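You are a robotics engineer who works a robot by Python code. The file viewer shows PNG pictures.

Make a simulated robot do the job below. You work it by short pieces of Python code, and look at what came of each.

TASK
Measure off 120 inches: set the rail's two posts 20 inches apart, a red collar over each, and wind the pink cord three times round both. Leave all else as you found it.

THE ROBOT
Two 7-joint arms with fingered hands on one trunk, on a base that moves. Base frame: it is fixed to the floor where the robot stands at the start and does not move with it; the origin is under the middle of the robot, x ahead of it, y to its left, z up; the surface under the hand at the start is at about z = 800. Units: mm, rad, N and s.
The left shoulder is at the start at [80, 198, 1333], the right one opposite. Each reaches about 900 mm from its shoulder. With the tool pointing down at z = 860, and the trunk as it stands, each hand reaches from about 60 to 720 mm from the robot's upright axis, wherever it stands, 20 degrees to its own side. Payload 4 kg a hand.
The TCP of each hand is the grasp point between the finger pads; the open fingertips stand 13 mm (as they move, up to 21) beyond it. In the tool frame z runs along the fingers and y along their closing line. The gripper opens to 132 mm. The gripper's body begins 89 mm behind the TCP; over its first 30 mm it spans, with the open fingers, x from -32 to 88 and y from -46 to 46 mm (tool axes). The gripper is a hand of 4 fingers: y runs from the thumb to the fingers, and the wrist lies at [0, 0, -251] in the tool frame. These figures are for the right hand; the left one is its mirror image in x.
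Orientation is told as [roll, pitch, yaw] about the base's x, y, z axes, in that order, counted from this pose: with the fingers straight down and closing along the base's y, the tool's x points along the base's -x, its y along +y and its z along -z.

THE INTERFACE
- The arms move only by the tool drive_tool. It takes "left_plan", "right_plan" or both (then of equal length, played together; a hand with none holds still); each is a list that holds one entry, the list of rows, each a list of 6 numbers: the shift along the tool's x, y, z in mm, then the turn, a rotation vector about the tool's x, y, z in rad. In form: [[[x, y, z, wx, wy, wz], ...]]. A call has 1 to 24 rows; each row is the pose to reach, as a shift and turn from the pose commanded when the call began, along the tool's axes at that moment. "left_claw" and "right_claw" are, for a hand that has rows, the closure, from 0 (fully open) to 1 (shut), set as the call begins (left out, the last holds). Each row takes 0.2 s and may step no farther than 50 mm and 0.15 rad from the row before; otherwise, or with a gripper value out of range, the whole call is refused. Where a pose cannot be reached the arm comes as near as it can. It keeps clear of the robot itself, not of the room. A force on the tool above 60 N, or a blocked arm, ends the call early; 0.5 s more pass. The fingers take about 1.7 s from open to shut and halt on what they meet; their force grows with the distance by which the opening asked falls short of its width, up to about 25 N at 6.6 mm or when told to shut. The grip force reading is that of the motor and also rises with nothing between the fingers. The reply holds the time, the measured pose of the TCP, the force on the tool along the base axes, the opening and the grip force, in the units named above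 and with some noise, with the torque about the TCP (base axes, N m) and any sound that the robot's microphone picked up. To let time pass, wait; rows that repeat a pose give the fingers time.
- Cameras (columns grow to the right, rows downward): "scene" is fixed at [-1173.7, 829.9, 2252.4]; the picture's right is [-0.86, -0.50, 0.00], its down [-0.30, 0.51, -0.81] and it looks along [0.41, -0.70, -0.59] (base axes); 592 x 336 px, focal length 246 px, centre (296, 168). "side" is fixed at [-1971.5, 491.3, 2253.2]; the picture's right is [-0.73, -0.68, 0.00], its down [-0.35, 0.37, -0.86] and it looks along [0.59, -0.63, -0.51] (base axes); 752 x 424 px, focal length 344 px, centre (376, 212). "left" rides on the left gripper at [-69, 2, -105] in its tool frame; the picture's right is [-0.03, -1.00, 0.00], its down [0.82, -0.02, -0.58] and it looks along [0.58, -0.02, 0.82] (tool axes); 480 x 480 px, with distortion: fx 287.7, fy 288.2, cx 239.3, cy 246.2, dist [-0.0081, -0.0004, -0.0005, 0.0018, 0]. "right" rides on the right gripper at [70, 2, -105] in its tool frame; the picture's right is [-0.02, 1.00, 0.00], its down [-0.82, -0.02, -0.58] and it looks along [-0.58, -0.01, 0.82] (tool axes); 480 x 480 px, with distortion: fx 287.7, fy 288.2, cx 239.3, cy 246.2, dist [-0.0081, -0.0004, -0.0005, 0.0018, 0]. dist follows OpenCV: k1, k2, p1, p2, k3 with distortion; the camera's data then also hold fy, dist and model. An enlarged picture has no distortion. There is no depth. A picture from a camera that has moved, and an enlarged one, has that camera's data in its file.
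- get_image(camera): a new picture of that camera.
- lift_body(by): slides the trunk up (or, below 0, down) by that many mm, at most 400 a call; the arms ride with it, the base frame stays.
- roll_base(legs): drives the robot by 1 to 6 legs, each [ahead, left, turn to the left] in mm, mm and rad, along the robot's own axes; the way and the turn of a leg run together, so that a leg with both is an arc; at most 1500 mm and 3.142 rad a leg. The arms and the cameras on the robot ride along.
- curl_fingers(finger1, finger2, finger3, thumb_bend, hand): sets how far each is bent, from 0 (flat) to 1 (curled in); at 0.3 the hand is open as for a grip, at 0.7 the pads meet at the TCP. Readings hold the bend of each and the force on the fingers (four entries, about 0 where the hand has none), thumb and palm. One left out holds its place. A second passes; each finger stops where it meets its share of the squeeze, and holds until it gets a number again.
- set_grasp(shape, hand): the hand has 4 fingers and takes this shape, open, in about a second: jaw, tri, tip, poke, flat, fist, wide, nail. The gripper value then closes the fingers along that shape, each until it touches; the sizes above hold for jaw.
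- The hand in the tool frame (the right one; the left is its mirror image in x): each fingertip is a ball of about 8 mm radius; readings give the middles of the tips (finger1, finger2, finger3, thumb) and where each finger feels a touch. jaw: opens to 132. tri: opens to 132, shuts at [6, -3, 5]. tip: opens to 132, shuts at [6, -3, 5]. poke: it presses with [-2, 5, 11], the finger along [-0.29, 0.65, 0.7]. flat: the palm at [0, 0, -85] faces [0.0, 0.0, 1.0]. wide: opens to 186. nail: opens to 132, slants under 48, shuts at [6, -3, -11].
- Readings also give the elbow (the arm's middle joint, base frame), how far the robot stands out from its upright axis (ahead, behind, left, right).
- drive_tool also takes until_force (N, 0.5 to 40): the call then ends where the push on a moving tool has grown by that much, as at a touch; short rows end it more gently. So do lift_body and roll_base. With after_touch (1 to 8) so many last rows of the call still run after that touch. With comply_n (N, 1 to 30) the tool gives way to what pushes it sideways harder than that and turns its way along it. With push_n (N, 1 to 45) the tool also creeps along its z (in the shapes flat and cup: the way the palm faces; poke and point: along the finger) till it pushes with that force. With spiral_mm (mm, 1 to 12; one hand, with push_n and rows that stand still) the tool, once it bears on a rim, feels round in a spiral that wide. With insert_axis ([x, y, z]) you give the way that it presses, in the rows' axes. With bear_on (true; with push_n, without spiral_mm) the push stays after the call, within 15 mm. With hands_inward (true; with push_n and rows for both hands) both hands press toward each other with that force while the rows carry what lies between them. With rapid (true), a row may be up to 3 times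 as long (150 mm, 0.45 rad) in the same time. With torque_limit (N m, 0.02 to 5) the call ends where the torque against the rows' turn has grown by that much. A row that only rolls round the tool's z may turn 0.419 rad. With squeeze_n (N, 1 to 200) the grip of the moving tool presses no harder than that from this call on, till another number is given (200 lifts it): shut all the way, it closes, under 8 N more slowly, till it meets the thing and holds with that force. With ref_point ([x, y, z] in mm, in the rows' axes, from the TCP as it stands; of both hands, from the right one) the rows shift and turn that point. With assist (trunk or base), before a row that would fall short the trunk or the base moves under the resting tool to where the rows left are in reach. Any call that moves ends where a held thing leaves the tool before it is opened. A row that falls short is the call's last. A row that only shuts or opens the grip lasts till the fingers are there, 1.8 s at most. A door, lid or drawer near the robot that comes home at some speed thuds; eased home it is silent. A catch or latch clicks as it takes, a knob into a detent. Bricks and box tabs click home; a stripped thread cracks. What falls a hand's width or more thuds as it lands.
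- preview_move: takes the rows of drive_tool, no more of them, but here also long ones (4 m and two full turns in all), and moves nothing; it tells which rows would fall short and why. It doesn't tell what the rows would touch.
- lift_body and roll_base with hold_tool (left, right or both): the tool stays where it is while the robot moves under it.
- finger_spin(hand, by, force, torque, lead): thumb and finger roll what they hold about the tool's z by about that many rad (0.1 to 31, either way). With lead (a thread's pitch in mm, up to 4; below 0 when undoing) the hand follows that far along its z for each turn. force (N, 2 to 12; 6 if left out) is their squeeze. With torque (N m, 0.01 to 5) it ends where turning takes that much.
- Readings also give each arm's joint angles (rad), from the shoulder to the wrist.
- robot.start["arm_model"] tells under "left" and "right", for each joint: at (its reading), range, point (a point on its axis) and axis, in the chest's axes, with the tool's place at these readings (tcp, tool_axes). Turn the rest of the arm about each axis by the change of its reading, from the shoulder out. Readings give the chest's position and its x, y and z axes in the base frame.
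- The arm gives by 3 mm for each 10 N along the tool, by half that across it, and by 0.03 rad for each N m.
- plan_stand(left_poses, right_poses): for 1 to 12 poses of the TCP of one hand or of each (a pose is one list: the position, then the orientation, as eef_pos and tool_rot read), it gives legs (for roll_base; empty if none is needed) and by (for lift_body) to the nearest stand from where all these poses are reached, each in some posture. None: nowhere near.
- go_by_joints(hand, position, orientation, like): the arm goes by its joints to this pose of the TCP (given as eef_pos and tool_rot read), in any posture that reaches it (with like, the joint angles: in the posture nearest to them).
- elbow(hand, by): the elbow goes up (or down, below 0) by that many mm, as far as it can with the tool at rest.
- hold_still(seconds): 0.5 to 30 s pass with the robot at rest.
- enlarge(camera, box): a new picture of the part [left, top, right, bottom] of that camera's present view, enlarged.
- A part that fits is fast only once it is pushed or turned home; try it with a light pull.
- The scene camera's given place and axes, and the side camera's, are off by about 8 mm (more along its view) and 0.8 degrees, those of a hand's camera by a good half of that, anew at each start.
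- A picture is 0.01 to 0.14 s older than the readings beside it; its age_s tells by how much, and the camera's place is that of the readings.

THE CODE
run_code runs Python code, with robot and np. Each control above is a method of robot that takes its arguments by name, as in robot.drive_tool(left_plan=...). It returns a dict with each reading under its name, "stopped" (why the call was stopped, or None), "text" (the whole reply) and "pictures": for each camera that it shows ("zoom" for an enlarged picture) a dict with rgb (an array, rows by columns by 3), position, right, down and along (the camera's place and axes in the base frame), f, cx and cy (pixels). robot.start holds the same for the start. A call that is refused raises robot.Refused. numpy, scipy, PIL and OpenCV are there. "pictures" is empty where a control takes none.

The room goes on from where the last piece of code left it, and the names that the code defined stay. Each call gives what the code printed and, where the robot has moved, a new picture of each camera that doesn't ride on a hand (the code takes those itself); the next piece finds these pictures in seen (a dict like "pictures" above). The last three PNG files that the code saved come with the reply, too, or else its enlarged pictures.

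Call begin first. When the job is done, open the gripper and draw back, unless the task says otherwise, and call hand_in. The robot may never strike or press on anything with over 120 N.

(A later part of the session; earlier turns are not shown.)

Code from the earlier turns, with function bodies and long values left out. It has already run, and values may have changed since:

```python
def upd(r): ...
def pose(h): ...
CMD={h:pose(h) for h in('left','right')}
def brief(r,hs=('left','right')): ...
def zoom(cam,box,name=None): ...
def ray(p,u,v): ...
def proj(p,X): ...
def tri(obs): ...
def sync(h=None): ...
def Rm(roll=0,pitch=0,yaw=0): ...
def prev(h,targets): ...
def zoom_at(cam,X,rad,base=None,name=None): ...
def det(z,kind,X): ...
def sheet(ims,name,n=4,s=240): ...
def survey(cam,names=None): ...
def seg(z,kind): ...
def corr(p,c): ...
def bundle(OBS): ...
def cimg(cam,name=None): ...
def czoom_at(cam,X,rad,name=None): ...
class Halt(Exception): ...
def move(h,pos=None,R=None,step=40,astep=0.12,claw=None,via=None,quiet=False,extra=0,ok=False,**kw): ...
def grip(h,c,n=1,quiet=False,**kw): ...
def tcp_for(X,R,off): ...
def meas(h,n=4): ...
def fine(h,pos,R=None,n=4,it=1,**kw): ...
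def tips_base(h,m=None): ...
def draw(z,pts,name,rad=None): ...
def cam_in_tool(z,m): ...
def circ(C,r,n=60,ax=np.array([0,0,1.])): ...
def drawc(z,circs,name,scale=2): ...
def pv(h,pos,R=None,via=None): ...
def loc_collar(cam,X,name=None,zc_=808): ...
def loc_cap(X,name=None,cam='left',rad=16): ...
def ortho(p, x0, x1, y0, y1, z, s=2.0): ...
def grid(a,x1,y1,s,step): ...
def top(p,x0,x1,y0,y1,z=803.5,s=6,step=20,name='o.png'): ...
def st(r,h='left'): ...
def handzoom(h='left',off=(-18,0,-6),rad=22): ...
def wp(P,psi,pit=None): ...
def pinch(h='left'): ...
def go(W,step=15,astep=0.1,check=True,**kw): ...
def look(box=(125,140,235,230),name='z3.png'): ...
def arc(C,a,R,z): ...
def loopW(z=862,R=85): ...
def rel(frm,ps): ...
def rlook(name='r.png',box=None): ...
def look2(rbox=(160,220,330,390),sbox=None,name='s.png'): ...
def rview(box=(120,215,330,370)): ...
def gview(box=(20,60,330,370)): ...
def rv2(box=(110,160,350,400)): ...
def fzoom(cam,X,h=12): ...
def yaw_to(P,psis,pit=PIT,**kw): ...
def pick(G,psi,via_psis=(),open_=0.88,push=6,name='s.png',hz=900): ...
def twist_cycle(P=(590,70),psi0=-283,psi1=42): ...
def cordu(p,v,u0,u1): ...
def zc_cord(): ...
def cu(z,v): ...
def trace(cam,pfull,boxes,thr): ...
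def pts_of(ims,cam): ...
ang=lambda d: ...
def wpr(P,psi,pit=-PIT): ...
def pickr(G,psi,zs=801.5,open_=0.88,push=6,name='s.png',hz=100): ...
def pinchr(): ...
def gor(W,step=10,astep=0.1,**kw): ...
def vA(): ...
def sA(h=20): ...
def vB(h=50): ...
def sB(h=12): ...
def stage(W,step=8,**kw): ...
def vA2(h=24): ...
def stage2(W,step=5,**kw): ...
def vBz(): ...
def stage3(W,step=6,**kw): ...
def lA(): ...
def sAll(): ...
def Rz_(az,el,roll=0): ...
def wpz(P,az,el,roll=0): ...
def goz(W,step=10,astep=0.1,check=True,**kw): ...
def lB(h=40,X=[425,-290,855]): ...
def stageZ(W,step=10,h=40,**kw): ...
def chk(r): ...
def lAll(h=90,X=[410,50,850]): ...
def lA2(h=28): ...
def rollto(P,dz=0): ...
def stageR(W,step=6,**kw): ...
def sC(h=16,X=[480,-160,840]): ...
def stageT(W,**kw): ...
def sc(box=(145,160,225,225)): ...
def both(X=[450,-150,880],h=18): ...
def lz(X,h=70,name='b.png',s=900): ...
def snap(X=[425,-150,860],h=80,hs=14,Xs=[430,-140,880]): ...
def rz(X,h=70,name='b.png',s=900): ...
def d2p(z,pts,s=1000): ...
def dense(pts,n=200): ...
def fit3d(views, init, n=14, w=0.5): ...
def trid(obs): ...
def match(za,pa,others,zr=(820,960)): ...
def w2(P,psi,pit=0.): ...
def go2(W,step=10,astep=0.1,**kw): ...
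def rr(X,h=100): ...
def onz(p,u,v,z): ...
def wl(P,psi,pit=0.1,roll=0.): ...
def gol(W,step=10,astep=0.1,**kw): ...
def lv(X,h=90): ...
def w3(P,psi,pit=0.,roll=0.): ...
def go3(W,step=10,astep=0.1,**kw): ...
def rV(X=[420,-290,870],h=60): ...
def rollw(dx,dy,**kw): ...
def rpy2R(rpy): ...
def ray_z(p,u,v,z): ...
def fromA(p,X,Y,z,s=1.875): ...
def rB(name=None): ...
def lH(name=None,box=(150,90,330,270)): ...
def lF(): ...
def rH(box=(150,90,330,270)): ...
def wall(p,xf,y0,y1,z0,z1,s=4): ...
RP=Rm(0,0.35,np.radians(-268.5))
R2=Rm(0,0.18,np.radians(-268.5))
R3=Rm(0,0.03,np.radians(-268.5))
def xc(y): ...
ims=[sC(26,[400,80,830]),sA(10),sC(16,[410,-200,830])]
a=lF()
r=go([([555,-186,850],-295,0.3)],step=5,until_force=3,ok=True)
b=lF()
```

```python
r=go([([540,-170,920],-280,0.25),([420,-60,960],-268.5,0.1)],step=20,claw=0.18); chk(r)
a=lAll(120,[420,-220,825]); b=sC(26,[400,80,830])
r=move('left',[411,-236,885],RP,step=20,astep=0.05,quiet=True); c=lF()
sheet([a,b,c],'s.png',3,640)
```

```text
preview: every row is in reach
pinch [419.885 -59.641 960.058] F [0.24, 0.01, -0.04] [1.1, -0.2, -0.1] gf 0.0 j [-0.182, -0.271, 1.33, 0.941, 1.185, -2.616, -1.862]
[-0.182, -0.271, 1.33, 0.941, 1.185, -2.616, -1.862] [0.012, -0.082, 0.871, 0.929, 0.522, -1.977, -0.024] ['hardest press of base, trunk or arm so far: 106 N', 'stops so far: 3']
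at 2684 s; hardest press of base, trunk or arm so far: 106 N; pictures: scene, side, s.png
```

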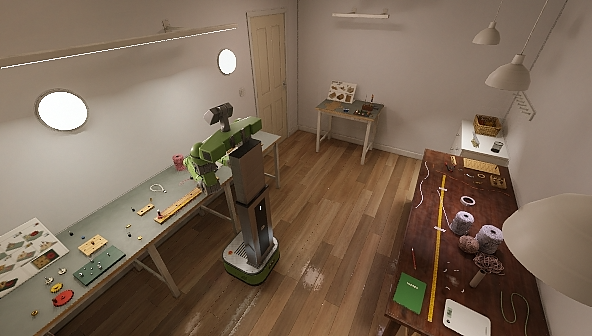

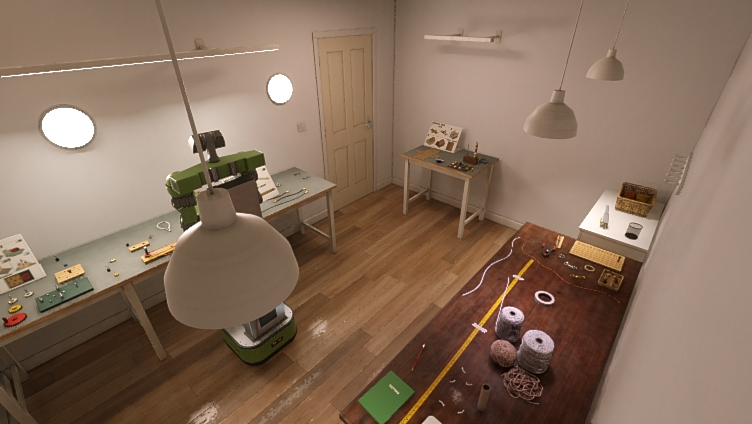

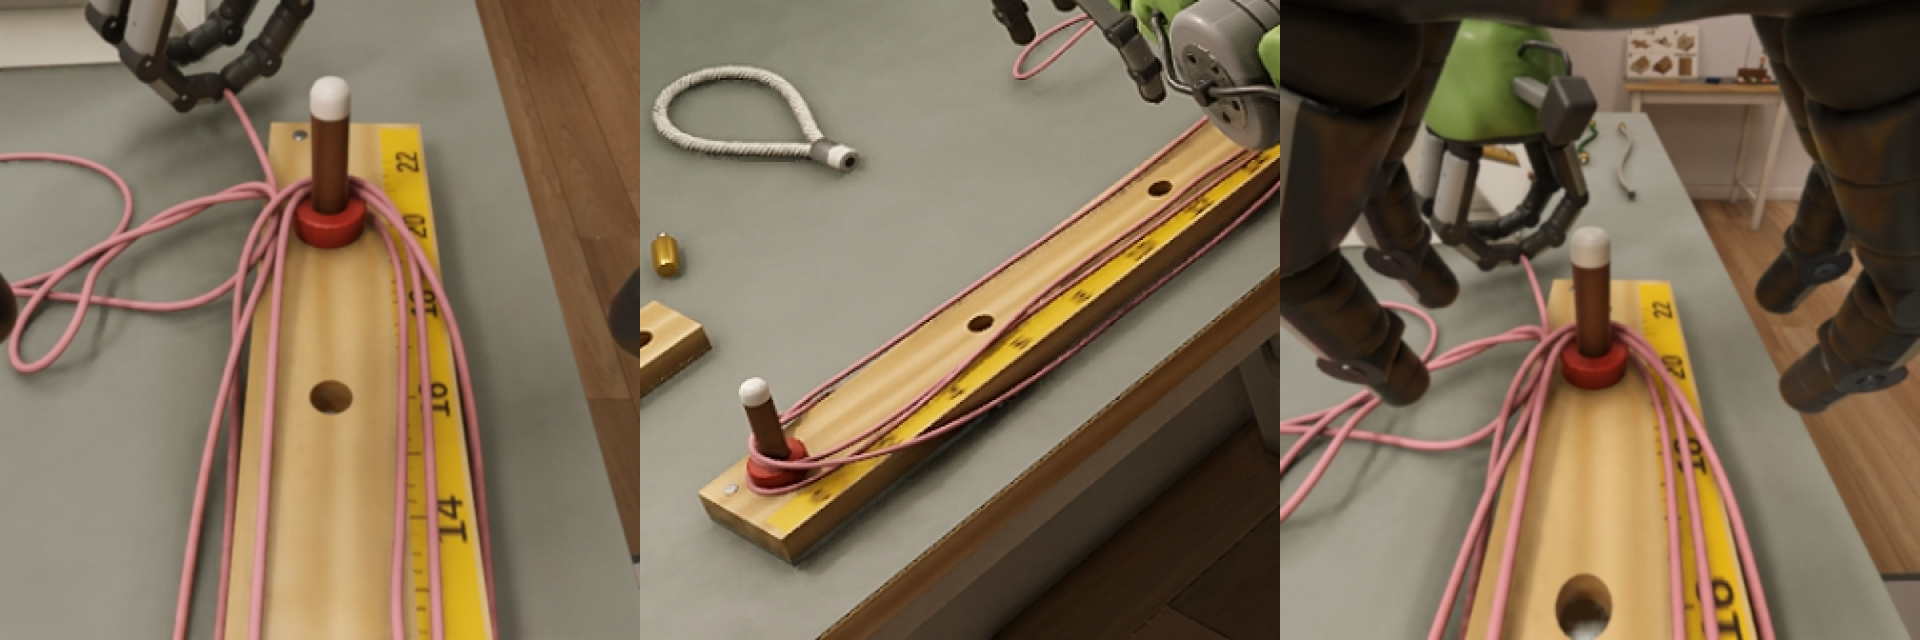

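```python
r=move('left',[412,-241,822.8],RP,step=6,until_force=4,extra=1); chk(r)
r=move('left',[409.8,-241,822.5],RP,step=1,claw=0.40,squeeze_n=2,extra=9); print(r['left_fingertips'],r['left_finger forces'])
r=move('left',[409.3,-241,832.5],RP,step=2,extra=2,until_force=5,ok=True,squeeze_n=1.5); print(r['left_fingertips'],r['left_finger forces']); ims=[lF()]
for y,z,R in ((-130,832,RP),(-20,832,RP)):
    r=move('left',[xc(y),y,z],R,step=6,extra=1,until_force=5,ok=True); print(r['left_fingertips'],r['left_finger forces']); ims.append(lF())
    if r['stopped']: break
sheet(ims,'s.png',3,640)
```

```text
t 2687.1 stopped None
  left pos [413.8, -240.6, 822.0] rot [0.003, 0.348, 1.597] F [-0.3, -0.2, -0.2] T [-0.01, 0.01, 0.0] w 105.3 gf 0.1
[-0.422, -0.091, 0.822, 0.962, 0.927, -1.89, -2.122] [0.012, -0.082, 0.871, 0.93, 0.522, -1.977, -0.024] ['hardest press of base, trunk or arm so far: 106 N', 'stops so far: 3']
t 2690.8 stopped None
  left pos [410.8, -241.6, 821.9] rot [0.001, 0.348, 1.597] F [-2.4, -0.6, -0.2] T [0.03, -0.08, 0.01] w 79.8 gf 0.0
[[-17.7, 48.1, 5.8], [18.5, 47.9, 4.5], [18.0, -48.1, 5.5], [-17.9, -48.0, 5.9]] [2.4, 2.3, 0.1, 0.0, 0.1, 0.0]
t 2692.9 stopped None
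  left pos [410.4, -241.8, 832.6] rot [0.003, 0.348, 1.597] F [0.9, -0.6, -2.0] T [-0.05, 0.01, -0.01] w 78.8 gf 0.1
[[-17.8, 47.0, 4.9], [18.1, 47.2, 4.5], [18.0, -48.1, 5.5], [-17.9, -48.0, 5.9]] [2.5, 0.0, 0.0, 0.0, 0.0, 0.0]
t 2697.7 stopped None
  left pos [405.3, -130.8, 833.1] rot [0.003, 0.348, 1.597] F [-0.2, 0.1, -0.2] T [-0.03, -0.01, 0.03] w 78.8 gf 0.1
[[-17.8, 47.0, 4.9], [18.1, 47.2, 4.5], [18.0, -48.1, 5.5], [-18.3, -48.1, 4.8]] [0.8, 0.0, 0.1, 0.1, 0.1, 0.1]
t 2702.7 stopped None
  left pos [403.4, -20.8, 831.8] rot [0.003, 0.348, 1.597] F [-0.2, 0.2, -0.2] T [0.02, 0.03, -0.02] w 79.6 gf 0.1
[[-18.2, 47.6, 5.4], [18.1, 47.2, 4.5], [18.0, -48.1, 5.5], [-18.3, -48.1, 4.8]] [0.4, 0.1, 0.1, 0.1, 0.0, 0.1]
at 2703 s; hardest press of base, trunk or arm so far: 106 N; pictures: scene, side, s.png
```

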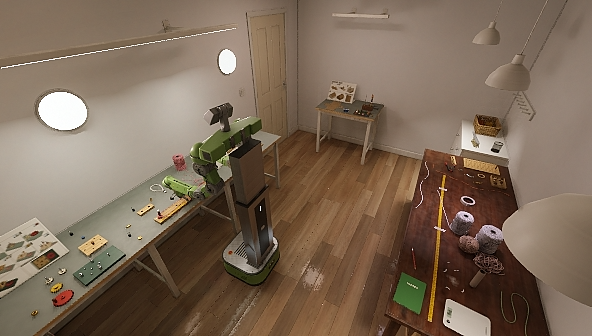

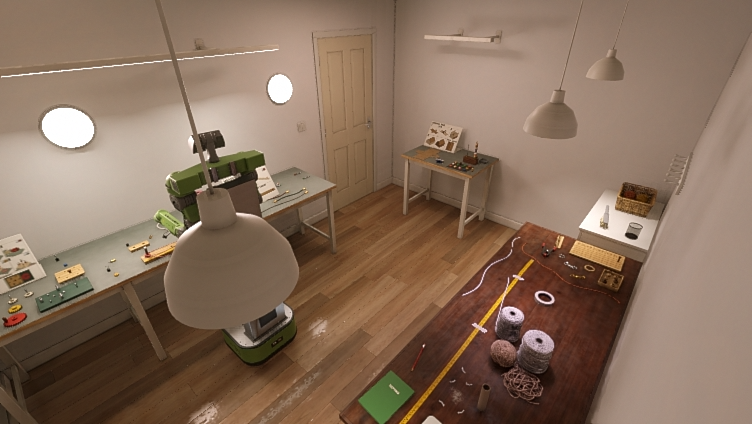

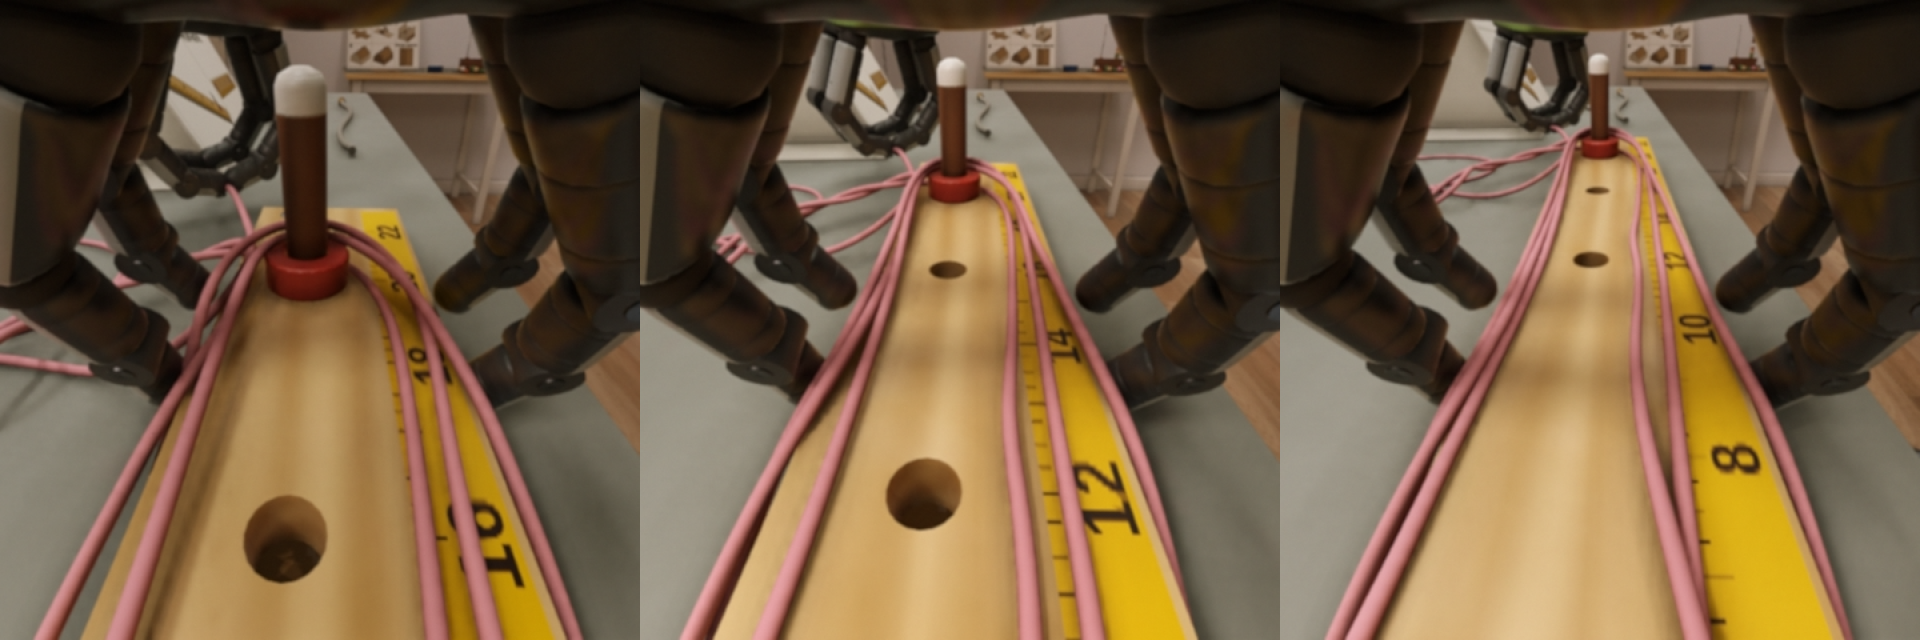

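```python
import inspect
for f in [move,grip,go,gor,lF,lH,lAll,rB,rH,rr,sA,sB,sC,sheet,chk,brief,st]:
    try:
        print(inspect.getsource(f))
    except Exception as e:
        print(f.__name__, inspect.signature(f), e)
print(st())
```

```text
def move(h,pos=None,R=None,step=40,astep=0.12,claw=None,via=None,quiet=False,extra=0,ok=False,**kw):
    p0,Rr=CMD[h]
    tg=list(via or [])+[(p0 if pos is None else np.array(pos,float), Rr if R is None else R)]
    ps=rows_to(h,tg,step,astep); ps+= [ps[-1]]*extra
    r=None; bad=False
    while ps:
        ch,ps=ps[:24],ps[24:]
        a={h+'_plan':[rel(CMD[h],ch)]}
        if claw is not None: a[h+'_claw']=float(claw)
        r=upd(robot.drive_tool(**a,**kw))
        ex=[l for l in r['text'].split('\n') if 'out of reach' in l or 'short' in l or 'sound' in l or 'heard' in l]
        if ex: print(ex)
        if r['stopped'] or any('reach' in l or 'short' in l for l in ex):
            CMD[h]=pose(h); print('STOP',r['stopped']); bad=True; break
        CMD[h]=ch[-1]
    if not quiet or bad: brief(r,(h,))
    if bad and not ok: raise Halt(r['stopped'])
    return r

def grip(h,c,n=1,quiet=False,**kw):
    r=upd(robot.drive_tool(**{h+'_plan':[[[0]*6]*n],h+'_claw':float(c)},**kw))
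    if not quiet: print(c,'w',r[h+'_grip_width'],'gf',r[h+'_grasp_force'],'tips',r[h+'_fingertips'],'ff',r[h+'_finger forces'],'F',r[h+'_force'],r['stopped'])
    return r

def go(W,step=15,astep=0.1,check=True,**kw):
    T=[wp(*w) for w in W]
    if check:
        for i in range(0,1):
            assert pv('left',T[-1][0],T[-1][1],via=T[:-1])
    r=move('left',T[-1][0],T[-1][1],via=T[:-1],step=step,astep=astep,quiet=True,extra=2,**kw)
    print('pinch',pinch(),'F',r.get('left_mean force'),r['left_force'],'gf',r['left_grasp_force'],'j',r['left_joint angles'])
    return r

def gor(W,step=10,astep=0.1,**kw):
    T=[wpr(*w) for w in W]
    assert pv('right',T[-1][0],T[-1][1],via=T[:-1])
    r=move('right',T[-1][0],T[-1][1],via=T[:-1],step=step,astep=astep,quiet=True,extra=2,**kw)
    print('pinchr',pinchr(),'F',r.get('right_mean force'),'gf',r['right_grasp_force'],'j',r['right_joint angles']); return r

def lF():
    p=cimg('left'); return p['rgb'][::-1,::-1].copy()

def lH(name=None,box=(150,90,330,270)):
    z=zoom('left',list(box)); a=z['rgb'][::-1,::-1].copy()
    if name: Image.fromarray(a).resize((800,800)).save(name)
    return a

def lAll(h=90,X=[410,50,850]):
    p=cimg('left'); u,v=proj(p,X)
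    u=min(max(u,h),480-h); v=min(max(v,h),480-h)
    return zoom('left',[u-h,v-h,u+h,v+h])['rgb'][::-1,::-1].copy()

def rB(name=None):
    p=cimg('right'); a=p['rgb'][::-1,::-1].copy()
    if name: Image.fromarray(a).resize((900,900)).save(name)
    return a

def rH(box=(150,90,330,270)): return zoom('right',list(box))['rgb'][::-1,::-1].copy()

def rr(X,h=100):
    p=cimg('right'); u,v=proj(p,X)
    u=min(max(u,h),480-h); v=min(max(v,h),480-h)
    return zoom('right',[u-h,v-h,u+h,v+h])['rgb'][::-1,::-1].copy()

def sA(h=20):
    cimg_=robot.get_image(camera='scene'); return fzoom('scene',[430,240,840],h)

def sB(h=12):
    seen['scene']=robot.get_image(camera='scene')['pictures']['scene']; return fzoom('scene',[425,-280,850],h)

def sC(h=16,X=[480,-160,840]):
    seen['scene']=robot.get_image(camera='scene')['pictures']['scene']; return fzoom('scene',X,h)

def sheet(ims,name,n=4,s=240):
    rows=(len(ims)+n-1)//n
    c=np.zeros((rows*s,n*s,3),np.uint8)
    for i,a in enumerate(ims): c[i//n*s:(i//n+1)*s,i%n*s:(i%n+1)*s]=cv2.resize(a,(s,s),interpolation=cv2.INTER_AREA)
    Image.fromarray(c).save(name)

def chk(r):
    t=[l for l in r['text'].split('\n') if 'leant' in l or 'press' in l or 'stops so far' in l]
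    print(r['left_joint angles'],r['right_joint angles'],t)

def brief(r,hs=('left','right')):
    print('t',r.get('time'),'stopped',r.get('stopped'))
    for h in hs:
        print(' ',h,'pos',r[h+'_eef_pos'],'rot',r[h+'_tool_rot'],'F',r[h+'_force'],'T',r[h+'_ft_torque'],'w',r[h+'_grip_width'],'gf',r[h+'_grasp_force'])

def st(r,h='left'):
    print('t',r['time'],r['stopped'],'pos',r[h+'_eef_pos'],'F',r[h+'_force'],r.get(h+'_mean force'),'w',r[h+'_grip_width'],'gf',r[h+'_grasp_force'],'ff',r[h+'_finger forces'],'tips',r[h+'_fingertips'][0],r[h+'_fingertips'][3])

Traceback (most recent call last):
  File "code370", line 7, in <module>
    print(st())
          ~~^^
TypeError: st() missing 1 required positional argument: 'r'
at 2703 s; hardest press of base, trunk or arm so far: 106 N; pictures: none, as the robot has not moved
```

```python
r=upd(robot.hold_still(seconds=0.5)); st(r); st(r,'right'); chk(r)
sheet([lF(),rB(),sA(),sB(),sC(22,[420,-20,830]),sC(16)],'v.png',3,480)
print(CMD['left'][0],CMD['right'][0])
```

```text
t 2703.2 None pos [402.9, -20.4, 832.2] F [-0.6, -0.6, 0.0] [-0.18, 0.16, 0.19] w 80.2 gf 0.1 ff [0.3, 0.0, 0.0, 0.1, 0.1, 0.0] tips [-18.2, 47.6, 5.4] [-18.3, -48.1, 4.8]
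t 2703.2 None pos [494.5, -407.4, 825.9] F [0.8, 0.1, 0.1] [0.0, 0.22, -0.23] w 0.0 gf 11.8 ff [0.0, 0.0, 0.0, 0.0, 0.0, 0.0] tips [18.4, 5.8, -10.1] [18.5, -7.0, -10.5]
[0.113, -0.26, 0.937, 1.056, 1.138, -2.215, -2.433] [0.012, -0.082, 0.871, 0.929, 0.522, -1.977, -0.024] ['hardest press of base, trunk or arm so far: 106 N', 'stops so far: 3']
[402.625 -20.    832.   ] [ 494.188 -406.525  825.995]
at 2703 s; hardest press of base, trunk or arm so far: 106 N; pictures: scene, side, v.png
```

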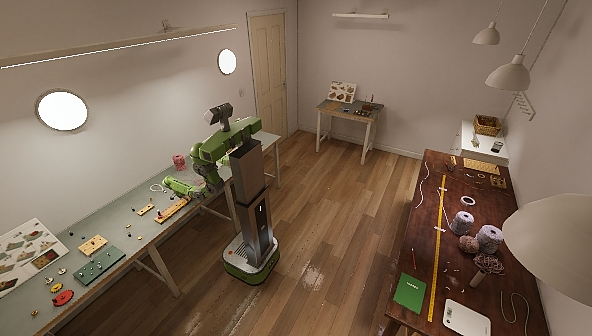

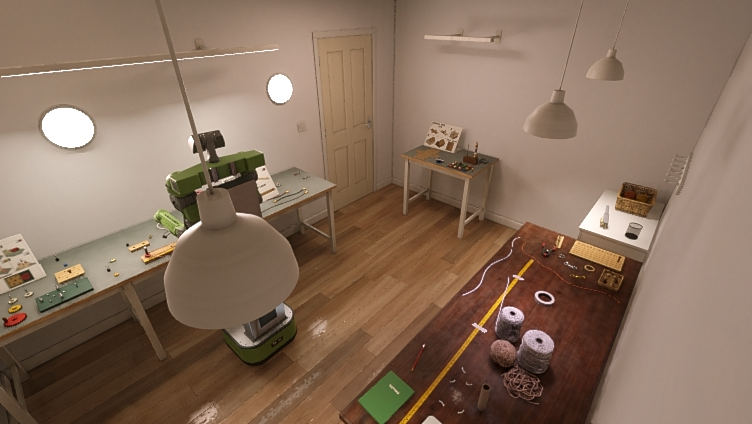

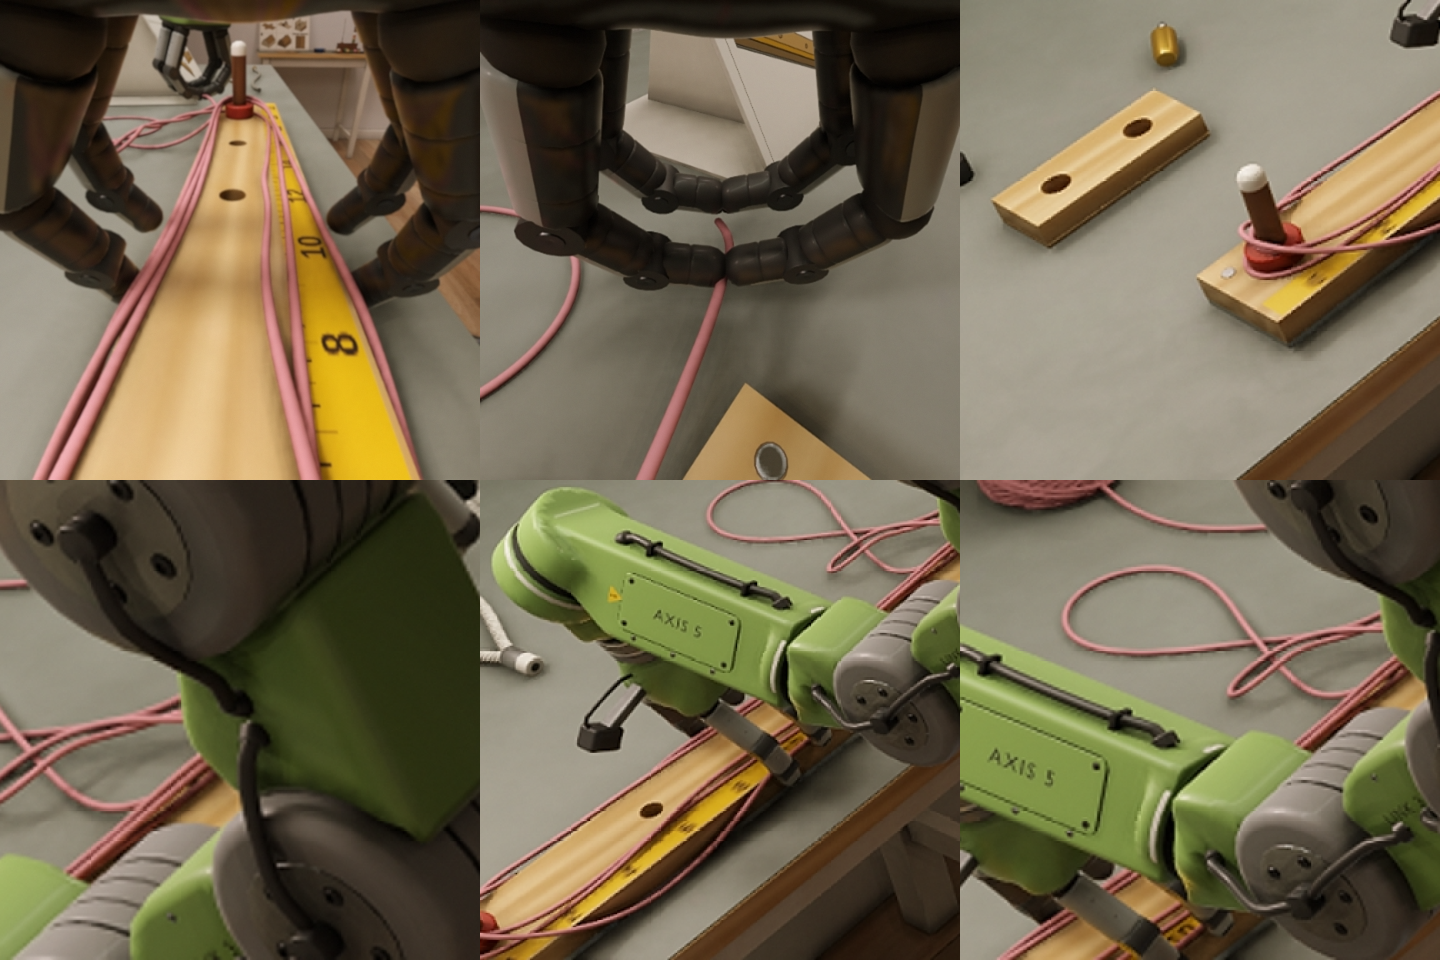

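```python
print(RP.round(2),R2.round(2),R3.round(2))
r=move('left',[xc(20),20,831],RP,step=6,astep=0.03,until_force=5,ok=True); st(r); chk(r)
a=lF(); b=sA(); c=sC(22,[420,60,830])
sheet([a,b,c],'v.png',3,480)
```

```text
[[ 0.02 -1.    0.01]
 [-0.94 -0.03 -0.34]
 [ 0.34 -0.   -0.94]] [[ 0.03 -1.    0.  ]
 [-0.98 -0.03 -0.18]
 [ 0.18  0.   -0.98]] [[ 0.03 -1.    0.  ]
 [-1.   -0.03 -0.03]
 [ 0.03  0.   -1.  ]]
t 2705.3 stopped None
  left pos [402.7, 20.3, 830.0] rot [0.003, 0.348, 1.597] F [0.2, 0.1, -0.8] T [-0.01, 0.0, -0.01] w 80.2 gf 0.1
t 2705.3 None pos [402.7, 20.3, 830.0] F [0.2, 0.1, -0.8] None w 80.2 gf 0.1 ff [0.1, 0.0, 0.0, 0.0, 0.2, 0.1] tips [-18.2, 47.6, 5.4] [-18.3, -48.1, 4.8]
[0.213, -0.229, 0.925, 1.026, 1.159, -2.257, -2.503] [0.012, -0.082, 0.871, 0.929, 0.522, -1.977, -0.024] ['hardest press of base, trunk or arm so far: 106 N', 'stops so far: 3']
at 2705 s; hardest press of base, trunk or arm so far: 106 N; pictures: scene, side, v.png
```

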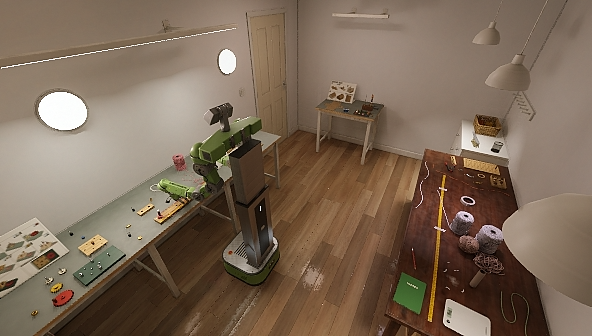

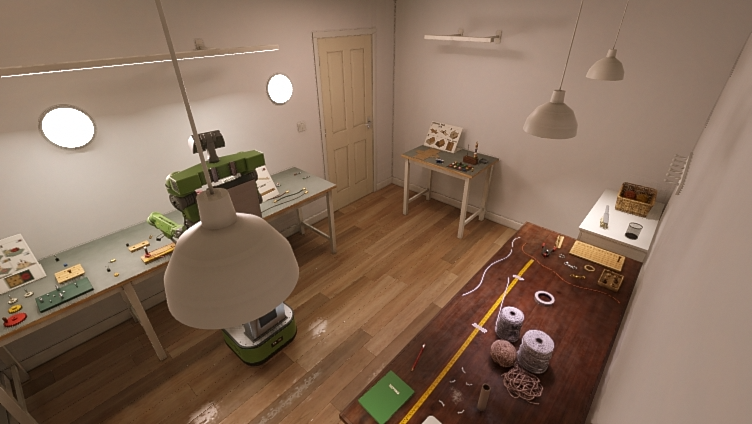

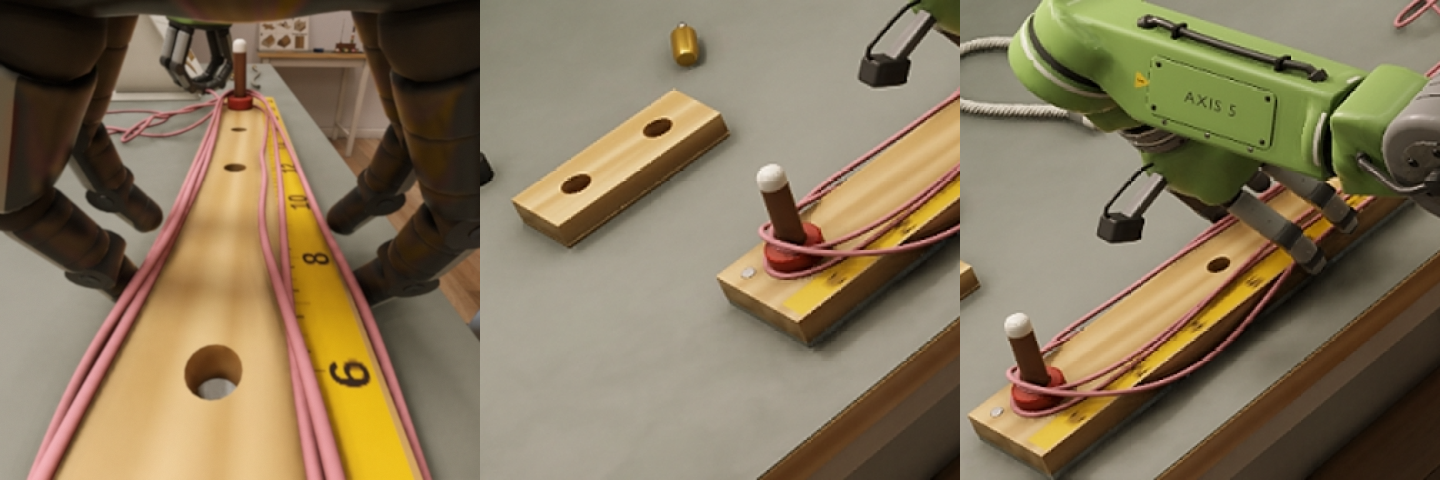

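```python
r=move('left',[xc(70),70,829],R2,step=6,astep=0.03,until_force=5,ok=True); st(r); chk(r)
ims=[lF(),sA(),sC(22,[420,80,830])]
if not r['stopped']:
    r=move('left',[xc(105),105,828],R3,step=6,astep=0.03,until_force=5,ok=True); st(r); chk(r)
    ims+=[lF(),sA(),sC(22,[420,100,830])]
sheet(ims,'v.png',3,480)
```

```text
t 2707.8 stopped None
  left pos [401.4, 70.2, 829.5] rot [0.002, 0.179, 1.6] F [-0.3, 1.1, -0.3] T [-0.01, 0.02, 0.02] w 80.3 gf 0.0
t 2707.8 None pos [401.4, 70.2, 829.5] F [-0.3, 1.1, -0.3] None w 80.3 gf 0.0 ff [0.2, 0.1, 0.0, 0.0, 0.1, 0.0] tips [-18.2, 47.6, 5.4] [-18.3, -48.1, 4.8]
[0.236, -0.211, 0.904, 1.066, 0.997, -2.265, -2.546] [0.012, -0.082, 0.871, 0.929, 0.522, -1.977, -0.024] ['hardest press of base, trunk or arm so far: 106 N', 'stops so far: 3']
t 2709.5 stopped None
  left pos [399.5, 105.7, 828.8] rot [-0.001, 0.034, 1.6] F [0.0, -0.2, 0.2] T [0.0, -0.01, -0.02] w 80.3 gf 0.0
t 2709.5 None pos [399.5, 105.7, 828.8] F [0.0, -0.2, 0.2] None w 80.3 gf 0.0 ff [0.1, 0.1, 0.2, 0.0, 0.0, 0.0] tips [-18.2, 47.6, 5.4] [-18.3, -48.1, 4.8]
[0.229, -0.202, 0.871, 1.112, 0.833, -2.236, -2.588] [0.012, -0.082, 0.871, 0.929, 0.522, -1.977, -0.024] ['hardest press of base, trunk or arm so far: 106 N', 'stops so far: 3']
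at 2710 s; hardest press of base, trunk or arm so far: 106 N; pictures: scene, side, v.png
```

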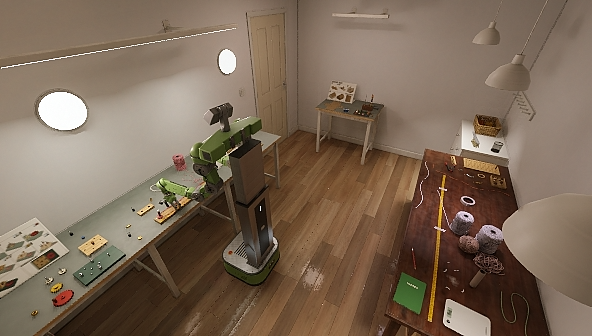

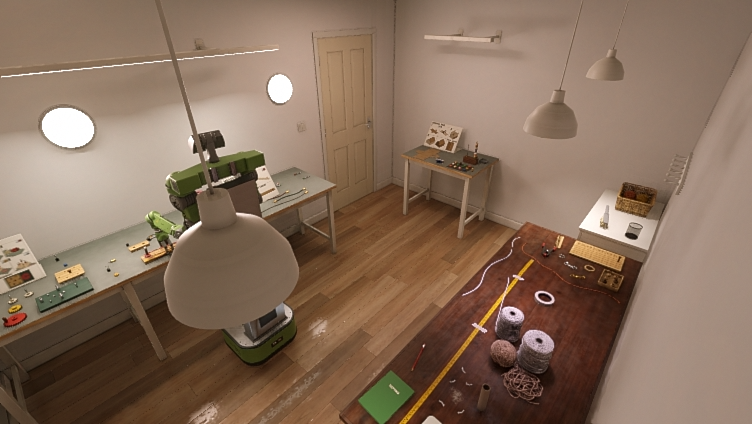

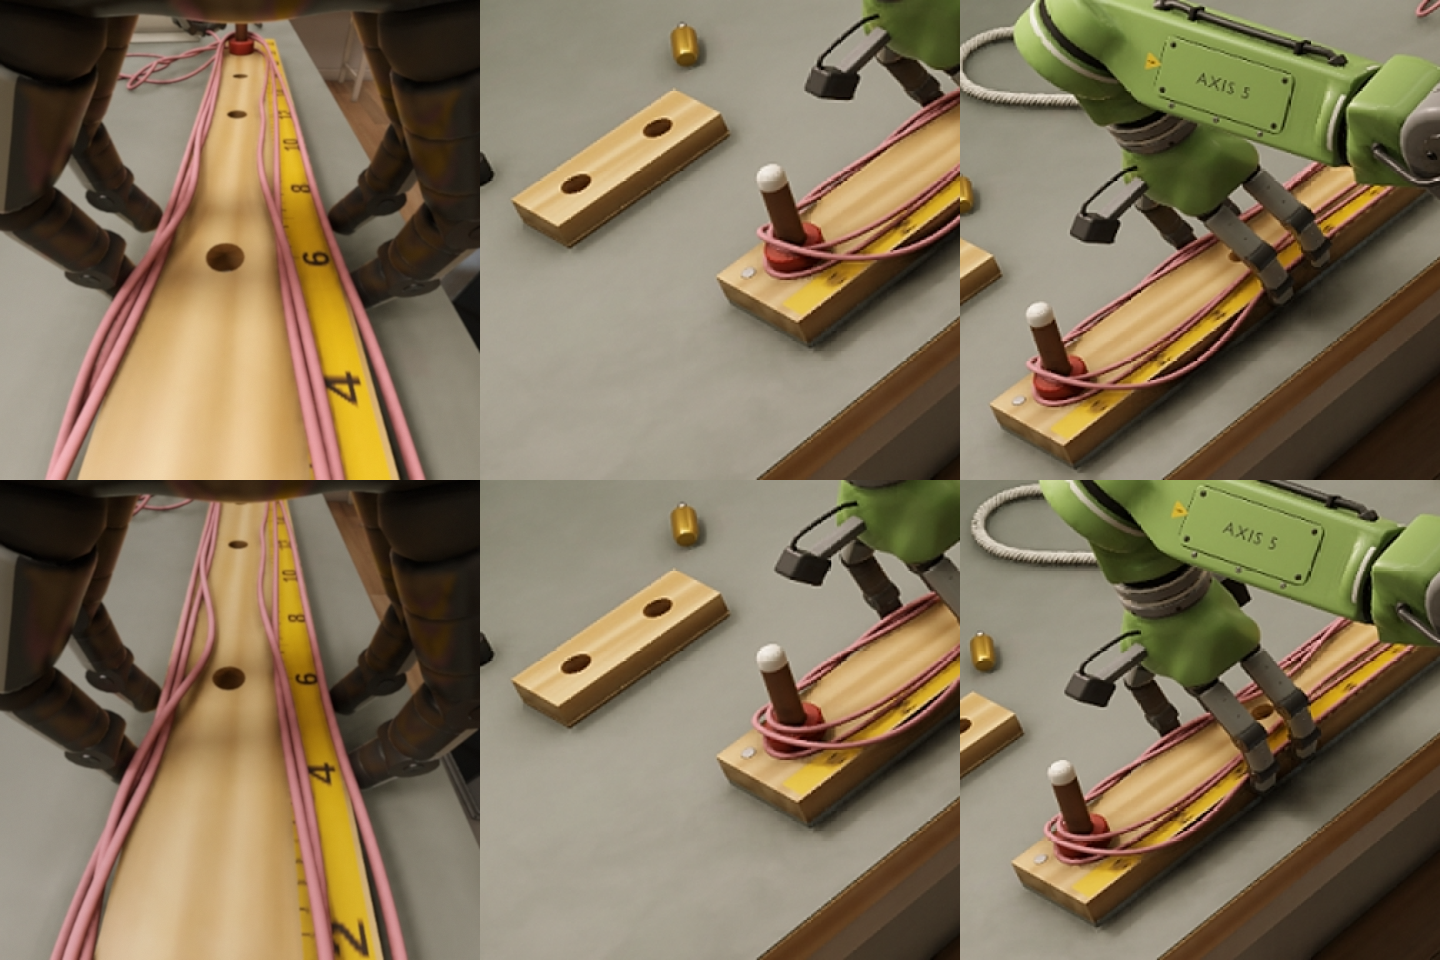

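```python
ims=[sC(9,[402,227,850]),rB()]
r=move('left',[xc(128),128,828],R3,step=5,astep=0.03,until_force=5,ok=True); st(r); chk(r)
ims+=[lF(),sC(9,[402,227,850]),sC(16,[410,160,830]),sC(22,[410,0,830])]
sheet(ims,'v.png',3,480)
```

```text
t 2711.1 stopped None
  left pos [400.0, 129.2, 827.9] rot [-0.002, 0.034, 1.6] F [0.6, -0.4, -0.1] T [0.0, 0.03, 0.0] w 80.3 gf 0.1
t 2711.1 None pos [400.0, 129.2, 827.9] F [0.6, -0.4, -0.1] None w 80.3 gf 0.1 ff [0.1, 0.1, 0.1, 0.1, 0.0, 0.1] tips [-18.2, 47.6, 5.4] [-18.3, -48.1, 4.8]
[0.284, -0.173, 0.852, 1.096, 0.829, -2.232, -2.646] [0.012, -0.082, 0.871, 0.929, 0.522, -1.977, -0.024] ['hardest press of base, trunk or arm so far: 106 N', 'stops so far: 3']
at 2711 s; hardest press of base, trunk or arm so far: 106 N; pictures: scene, side, v.png
```

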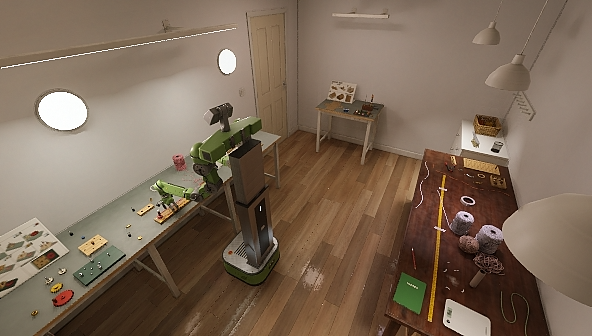

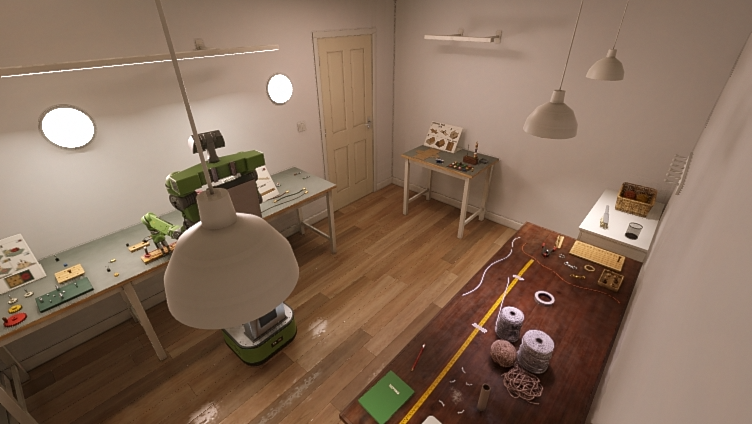

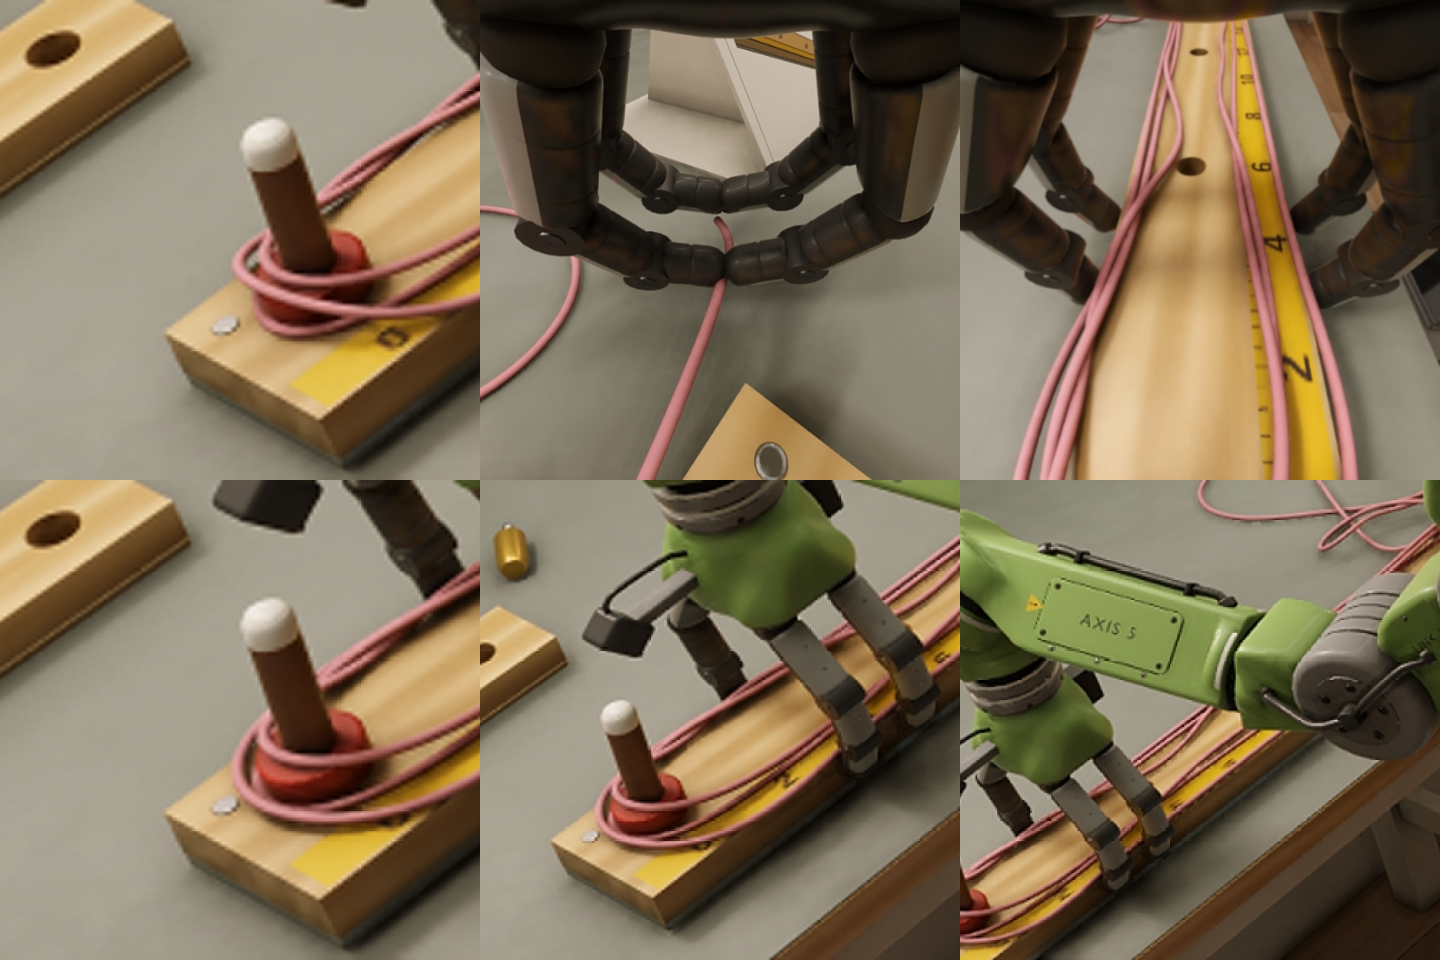

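```python
print(pinchr())
ims=[sC(9,[402,227,850])]
r=gor([((484,-401,827),-50)],step=2)
ims+=[sC(9,[402,227,850]),rB(),lF(),sC(22,[410,0,830]),sC(16,[410,160,830])]
sheet(ims,'v.png',3,480)
```

```text
[ 482.267 -392.807  827.967]
preview: every row is in reach
pinchr [ 483.357 -401.418  827.486] F [-0.09, 0.01, -0.12] gf 10.9 j [0.031, -0.073, 0.864, 0.925, 0.52, -1.969, -0.047]
at 2713 s; hardest press of base, trunk or arm so far: 106 N; pictures: scene, side, v.png
```

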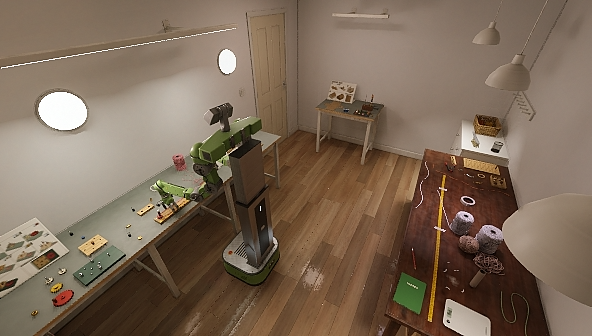

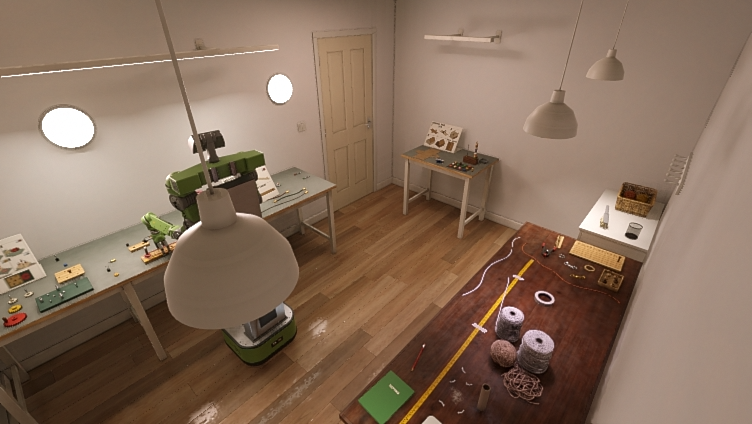

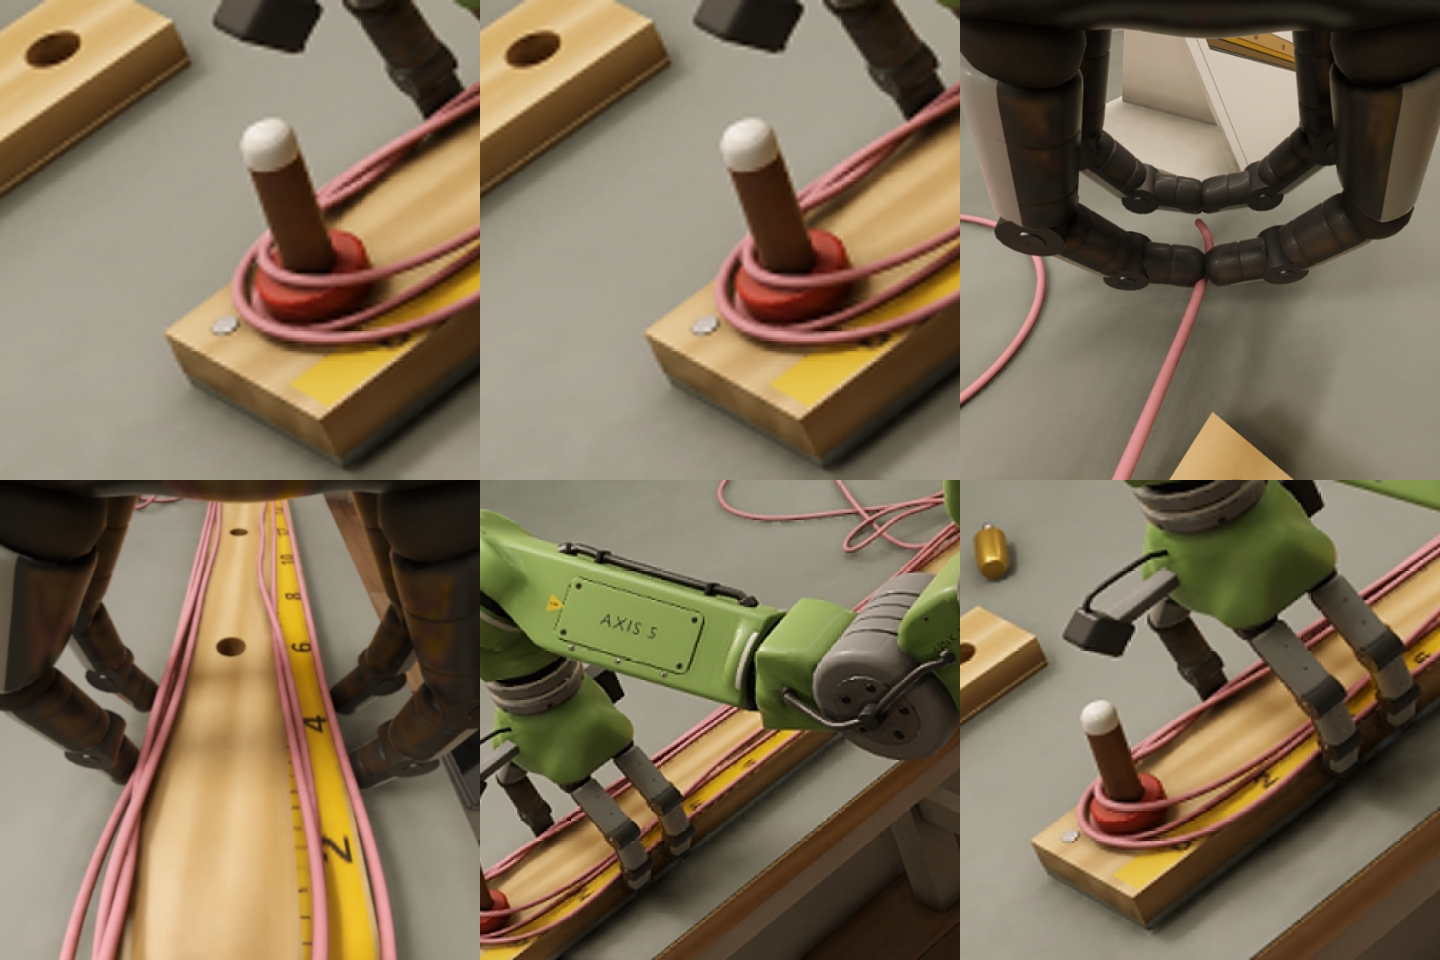

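```python
ims=[]
for z in (836,843):
    r=move('left',[xc(128),128,z],R3,step=2,astep=0.03,until_force=4,ok=True); st(r)
    ims+=[lF()]
ims+=[sC(16,[410,160,830])]
sheet(ims,'v.png',3,480)
```

```text
t 2713.7 stopped None
  left pos [398.9, 128.5, 836.6] rot [-0.001, 0.03, 1.599] F [0.3, 0.4, -0.7] T [0.02, -0.01, 0.0] w 80.3 gf 0.1
t 2713.7 None pos [398.9, 128.5, 836.6] F [0.3, 0.4, -0.7] None w 80.3 gf 0.1 ff [0.1, 0.1, 0.1, 0.1, 0.0, 0.0] tips [-18.2, 47.6, 5.4] [-18.3, -48.1, 4.8]
t 2714.9 stopped None
  left pos [398.1, 129.2, 841.9] rot [-0.002, 0.034, 1.601] F [0.5, 0.5, 0.8] T [0.01, 0.02, 0.0] w 80.3 gf 0.1
t 2714.9 None pos [398.1, 129.2, 841.9] F [0.5, 0.5, 0.8] None w 80.3 gf 0.1 ff [0.1, 0.0, 0.1, 0.0, 0.0, 0.0] tips [-18.2, 47.6, 5.4] [-18.3, -48.1, 4.8]
at 2715 s; hardest press of base, trunk or arm so far: 106 N; pictures: scene, side, v.png
```

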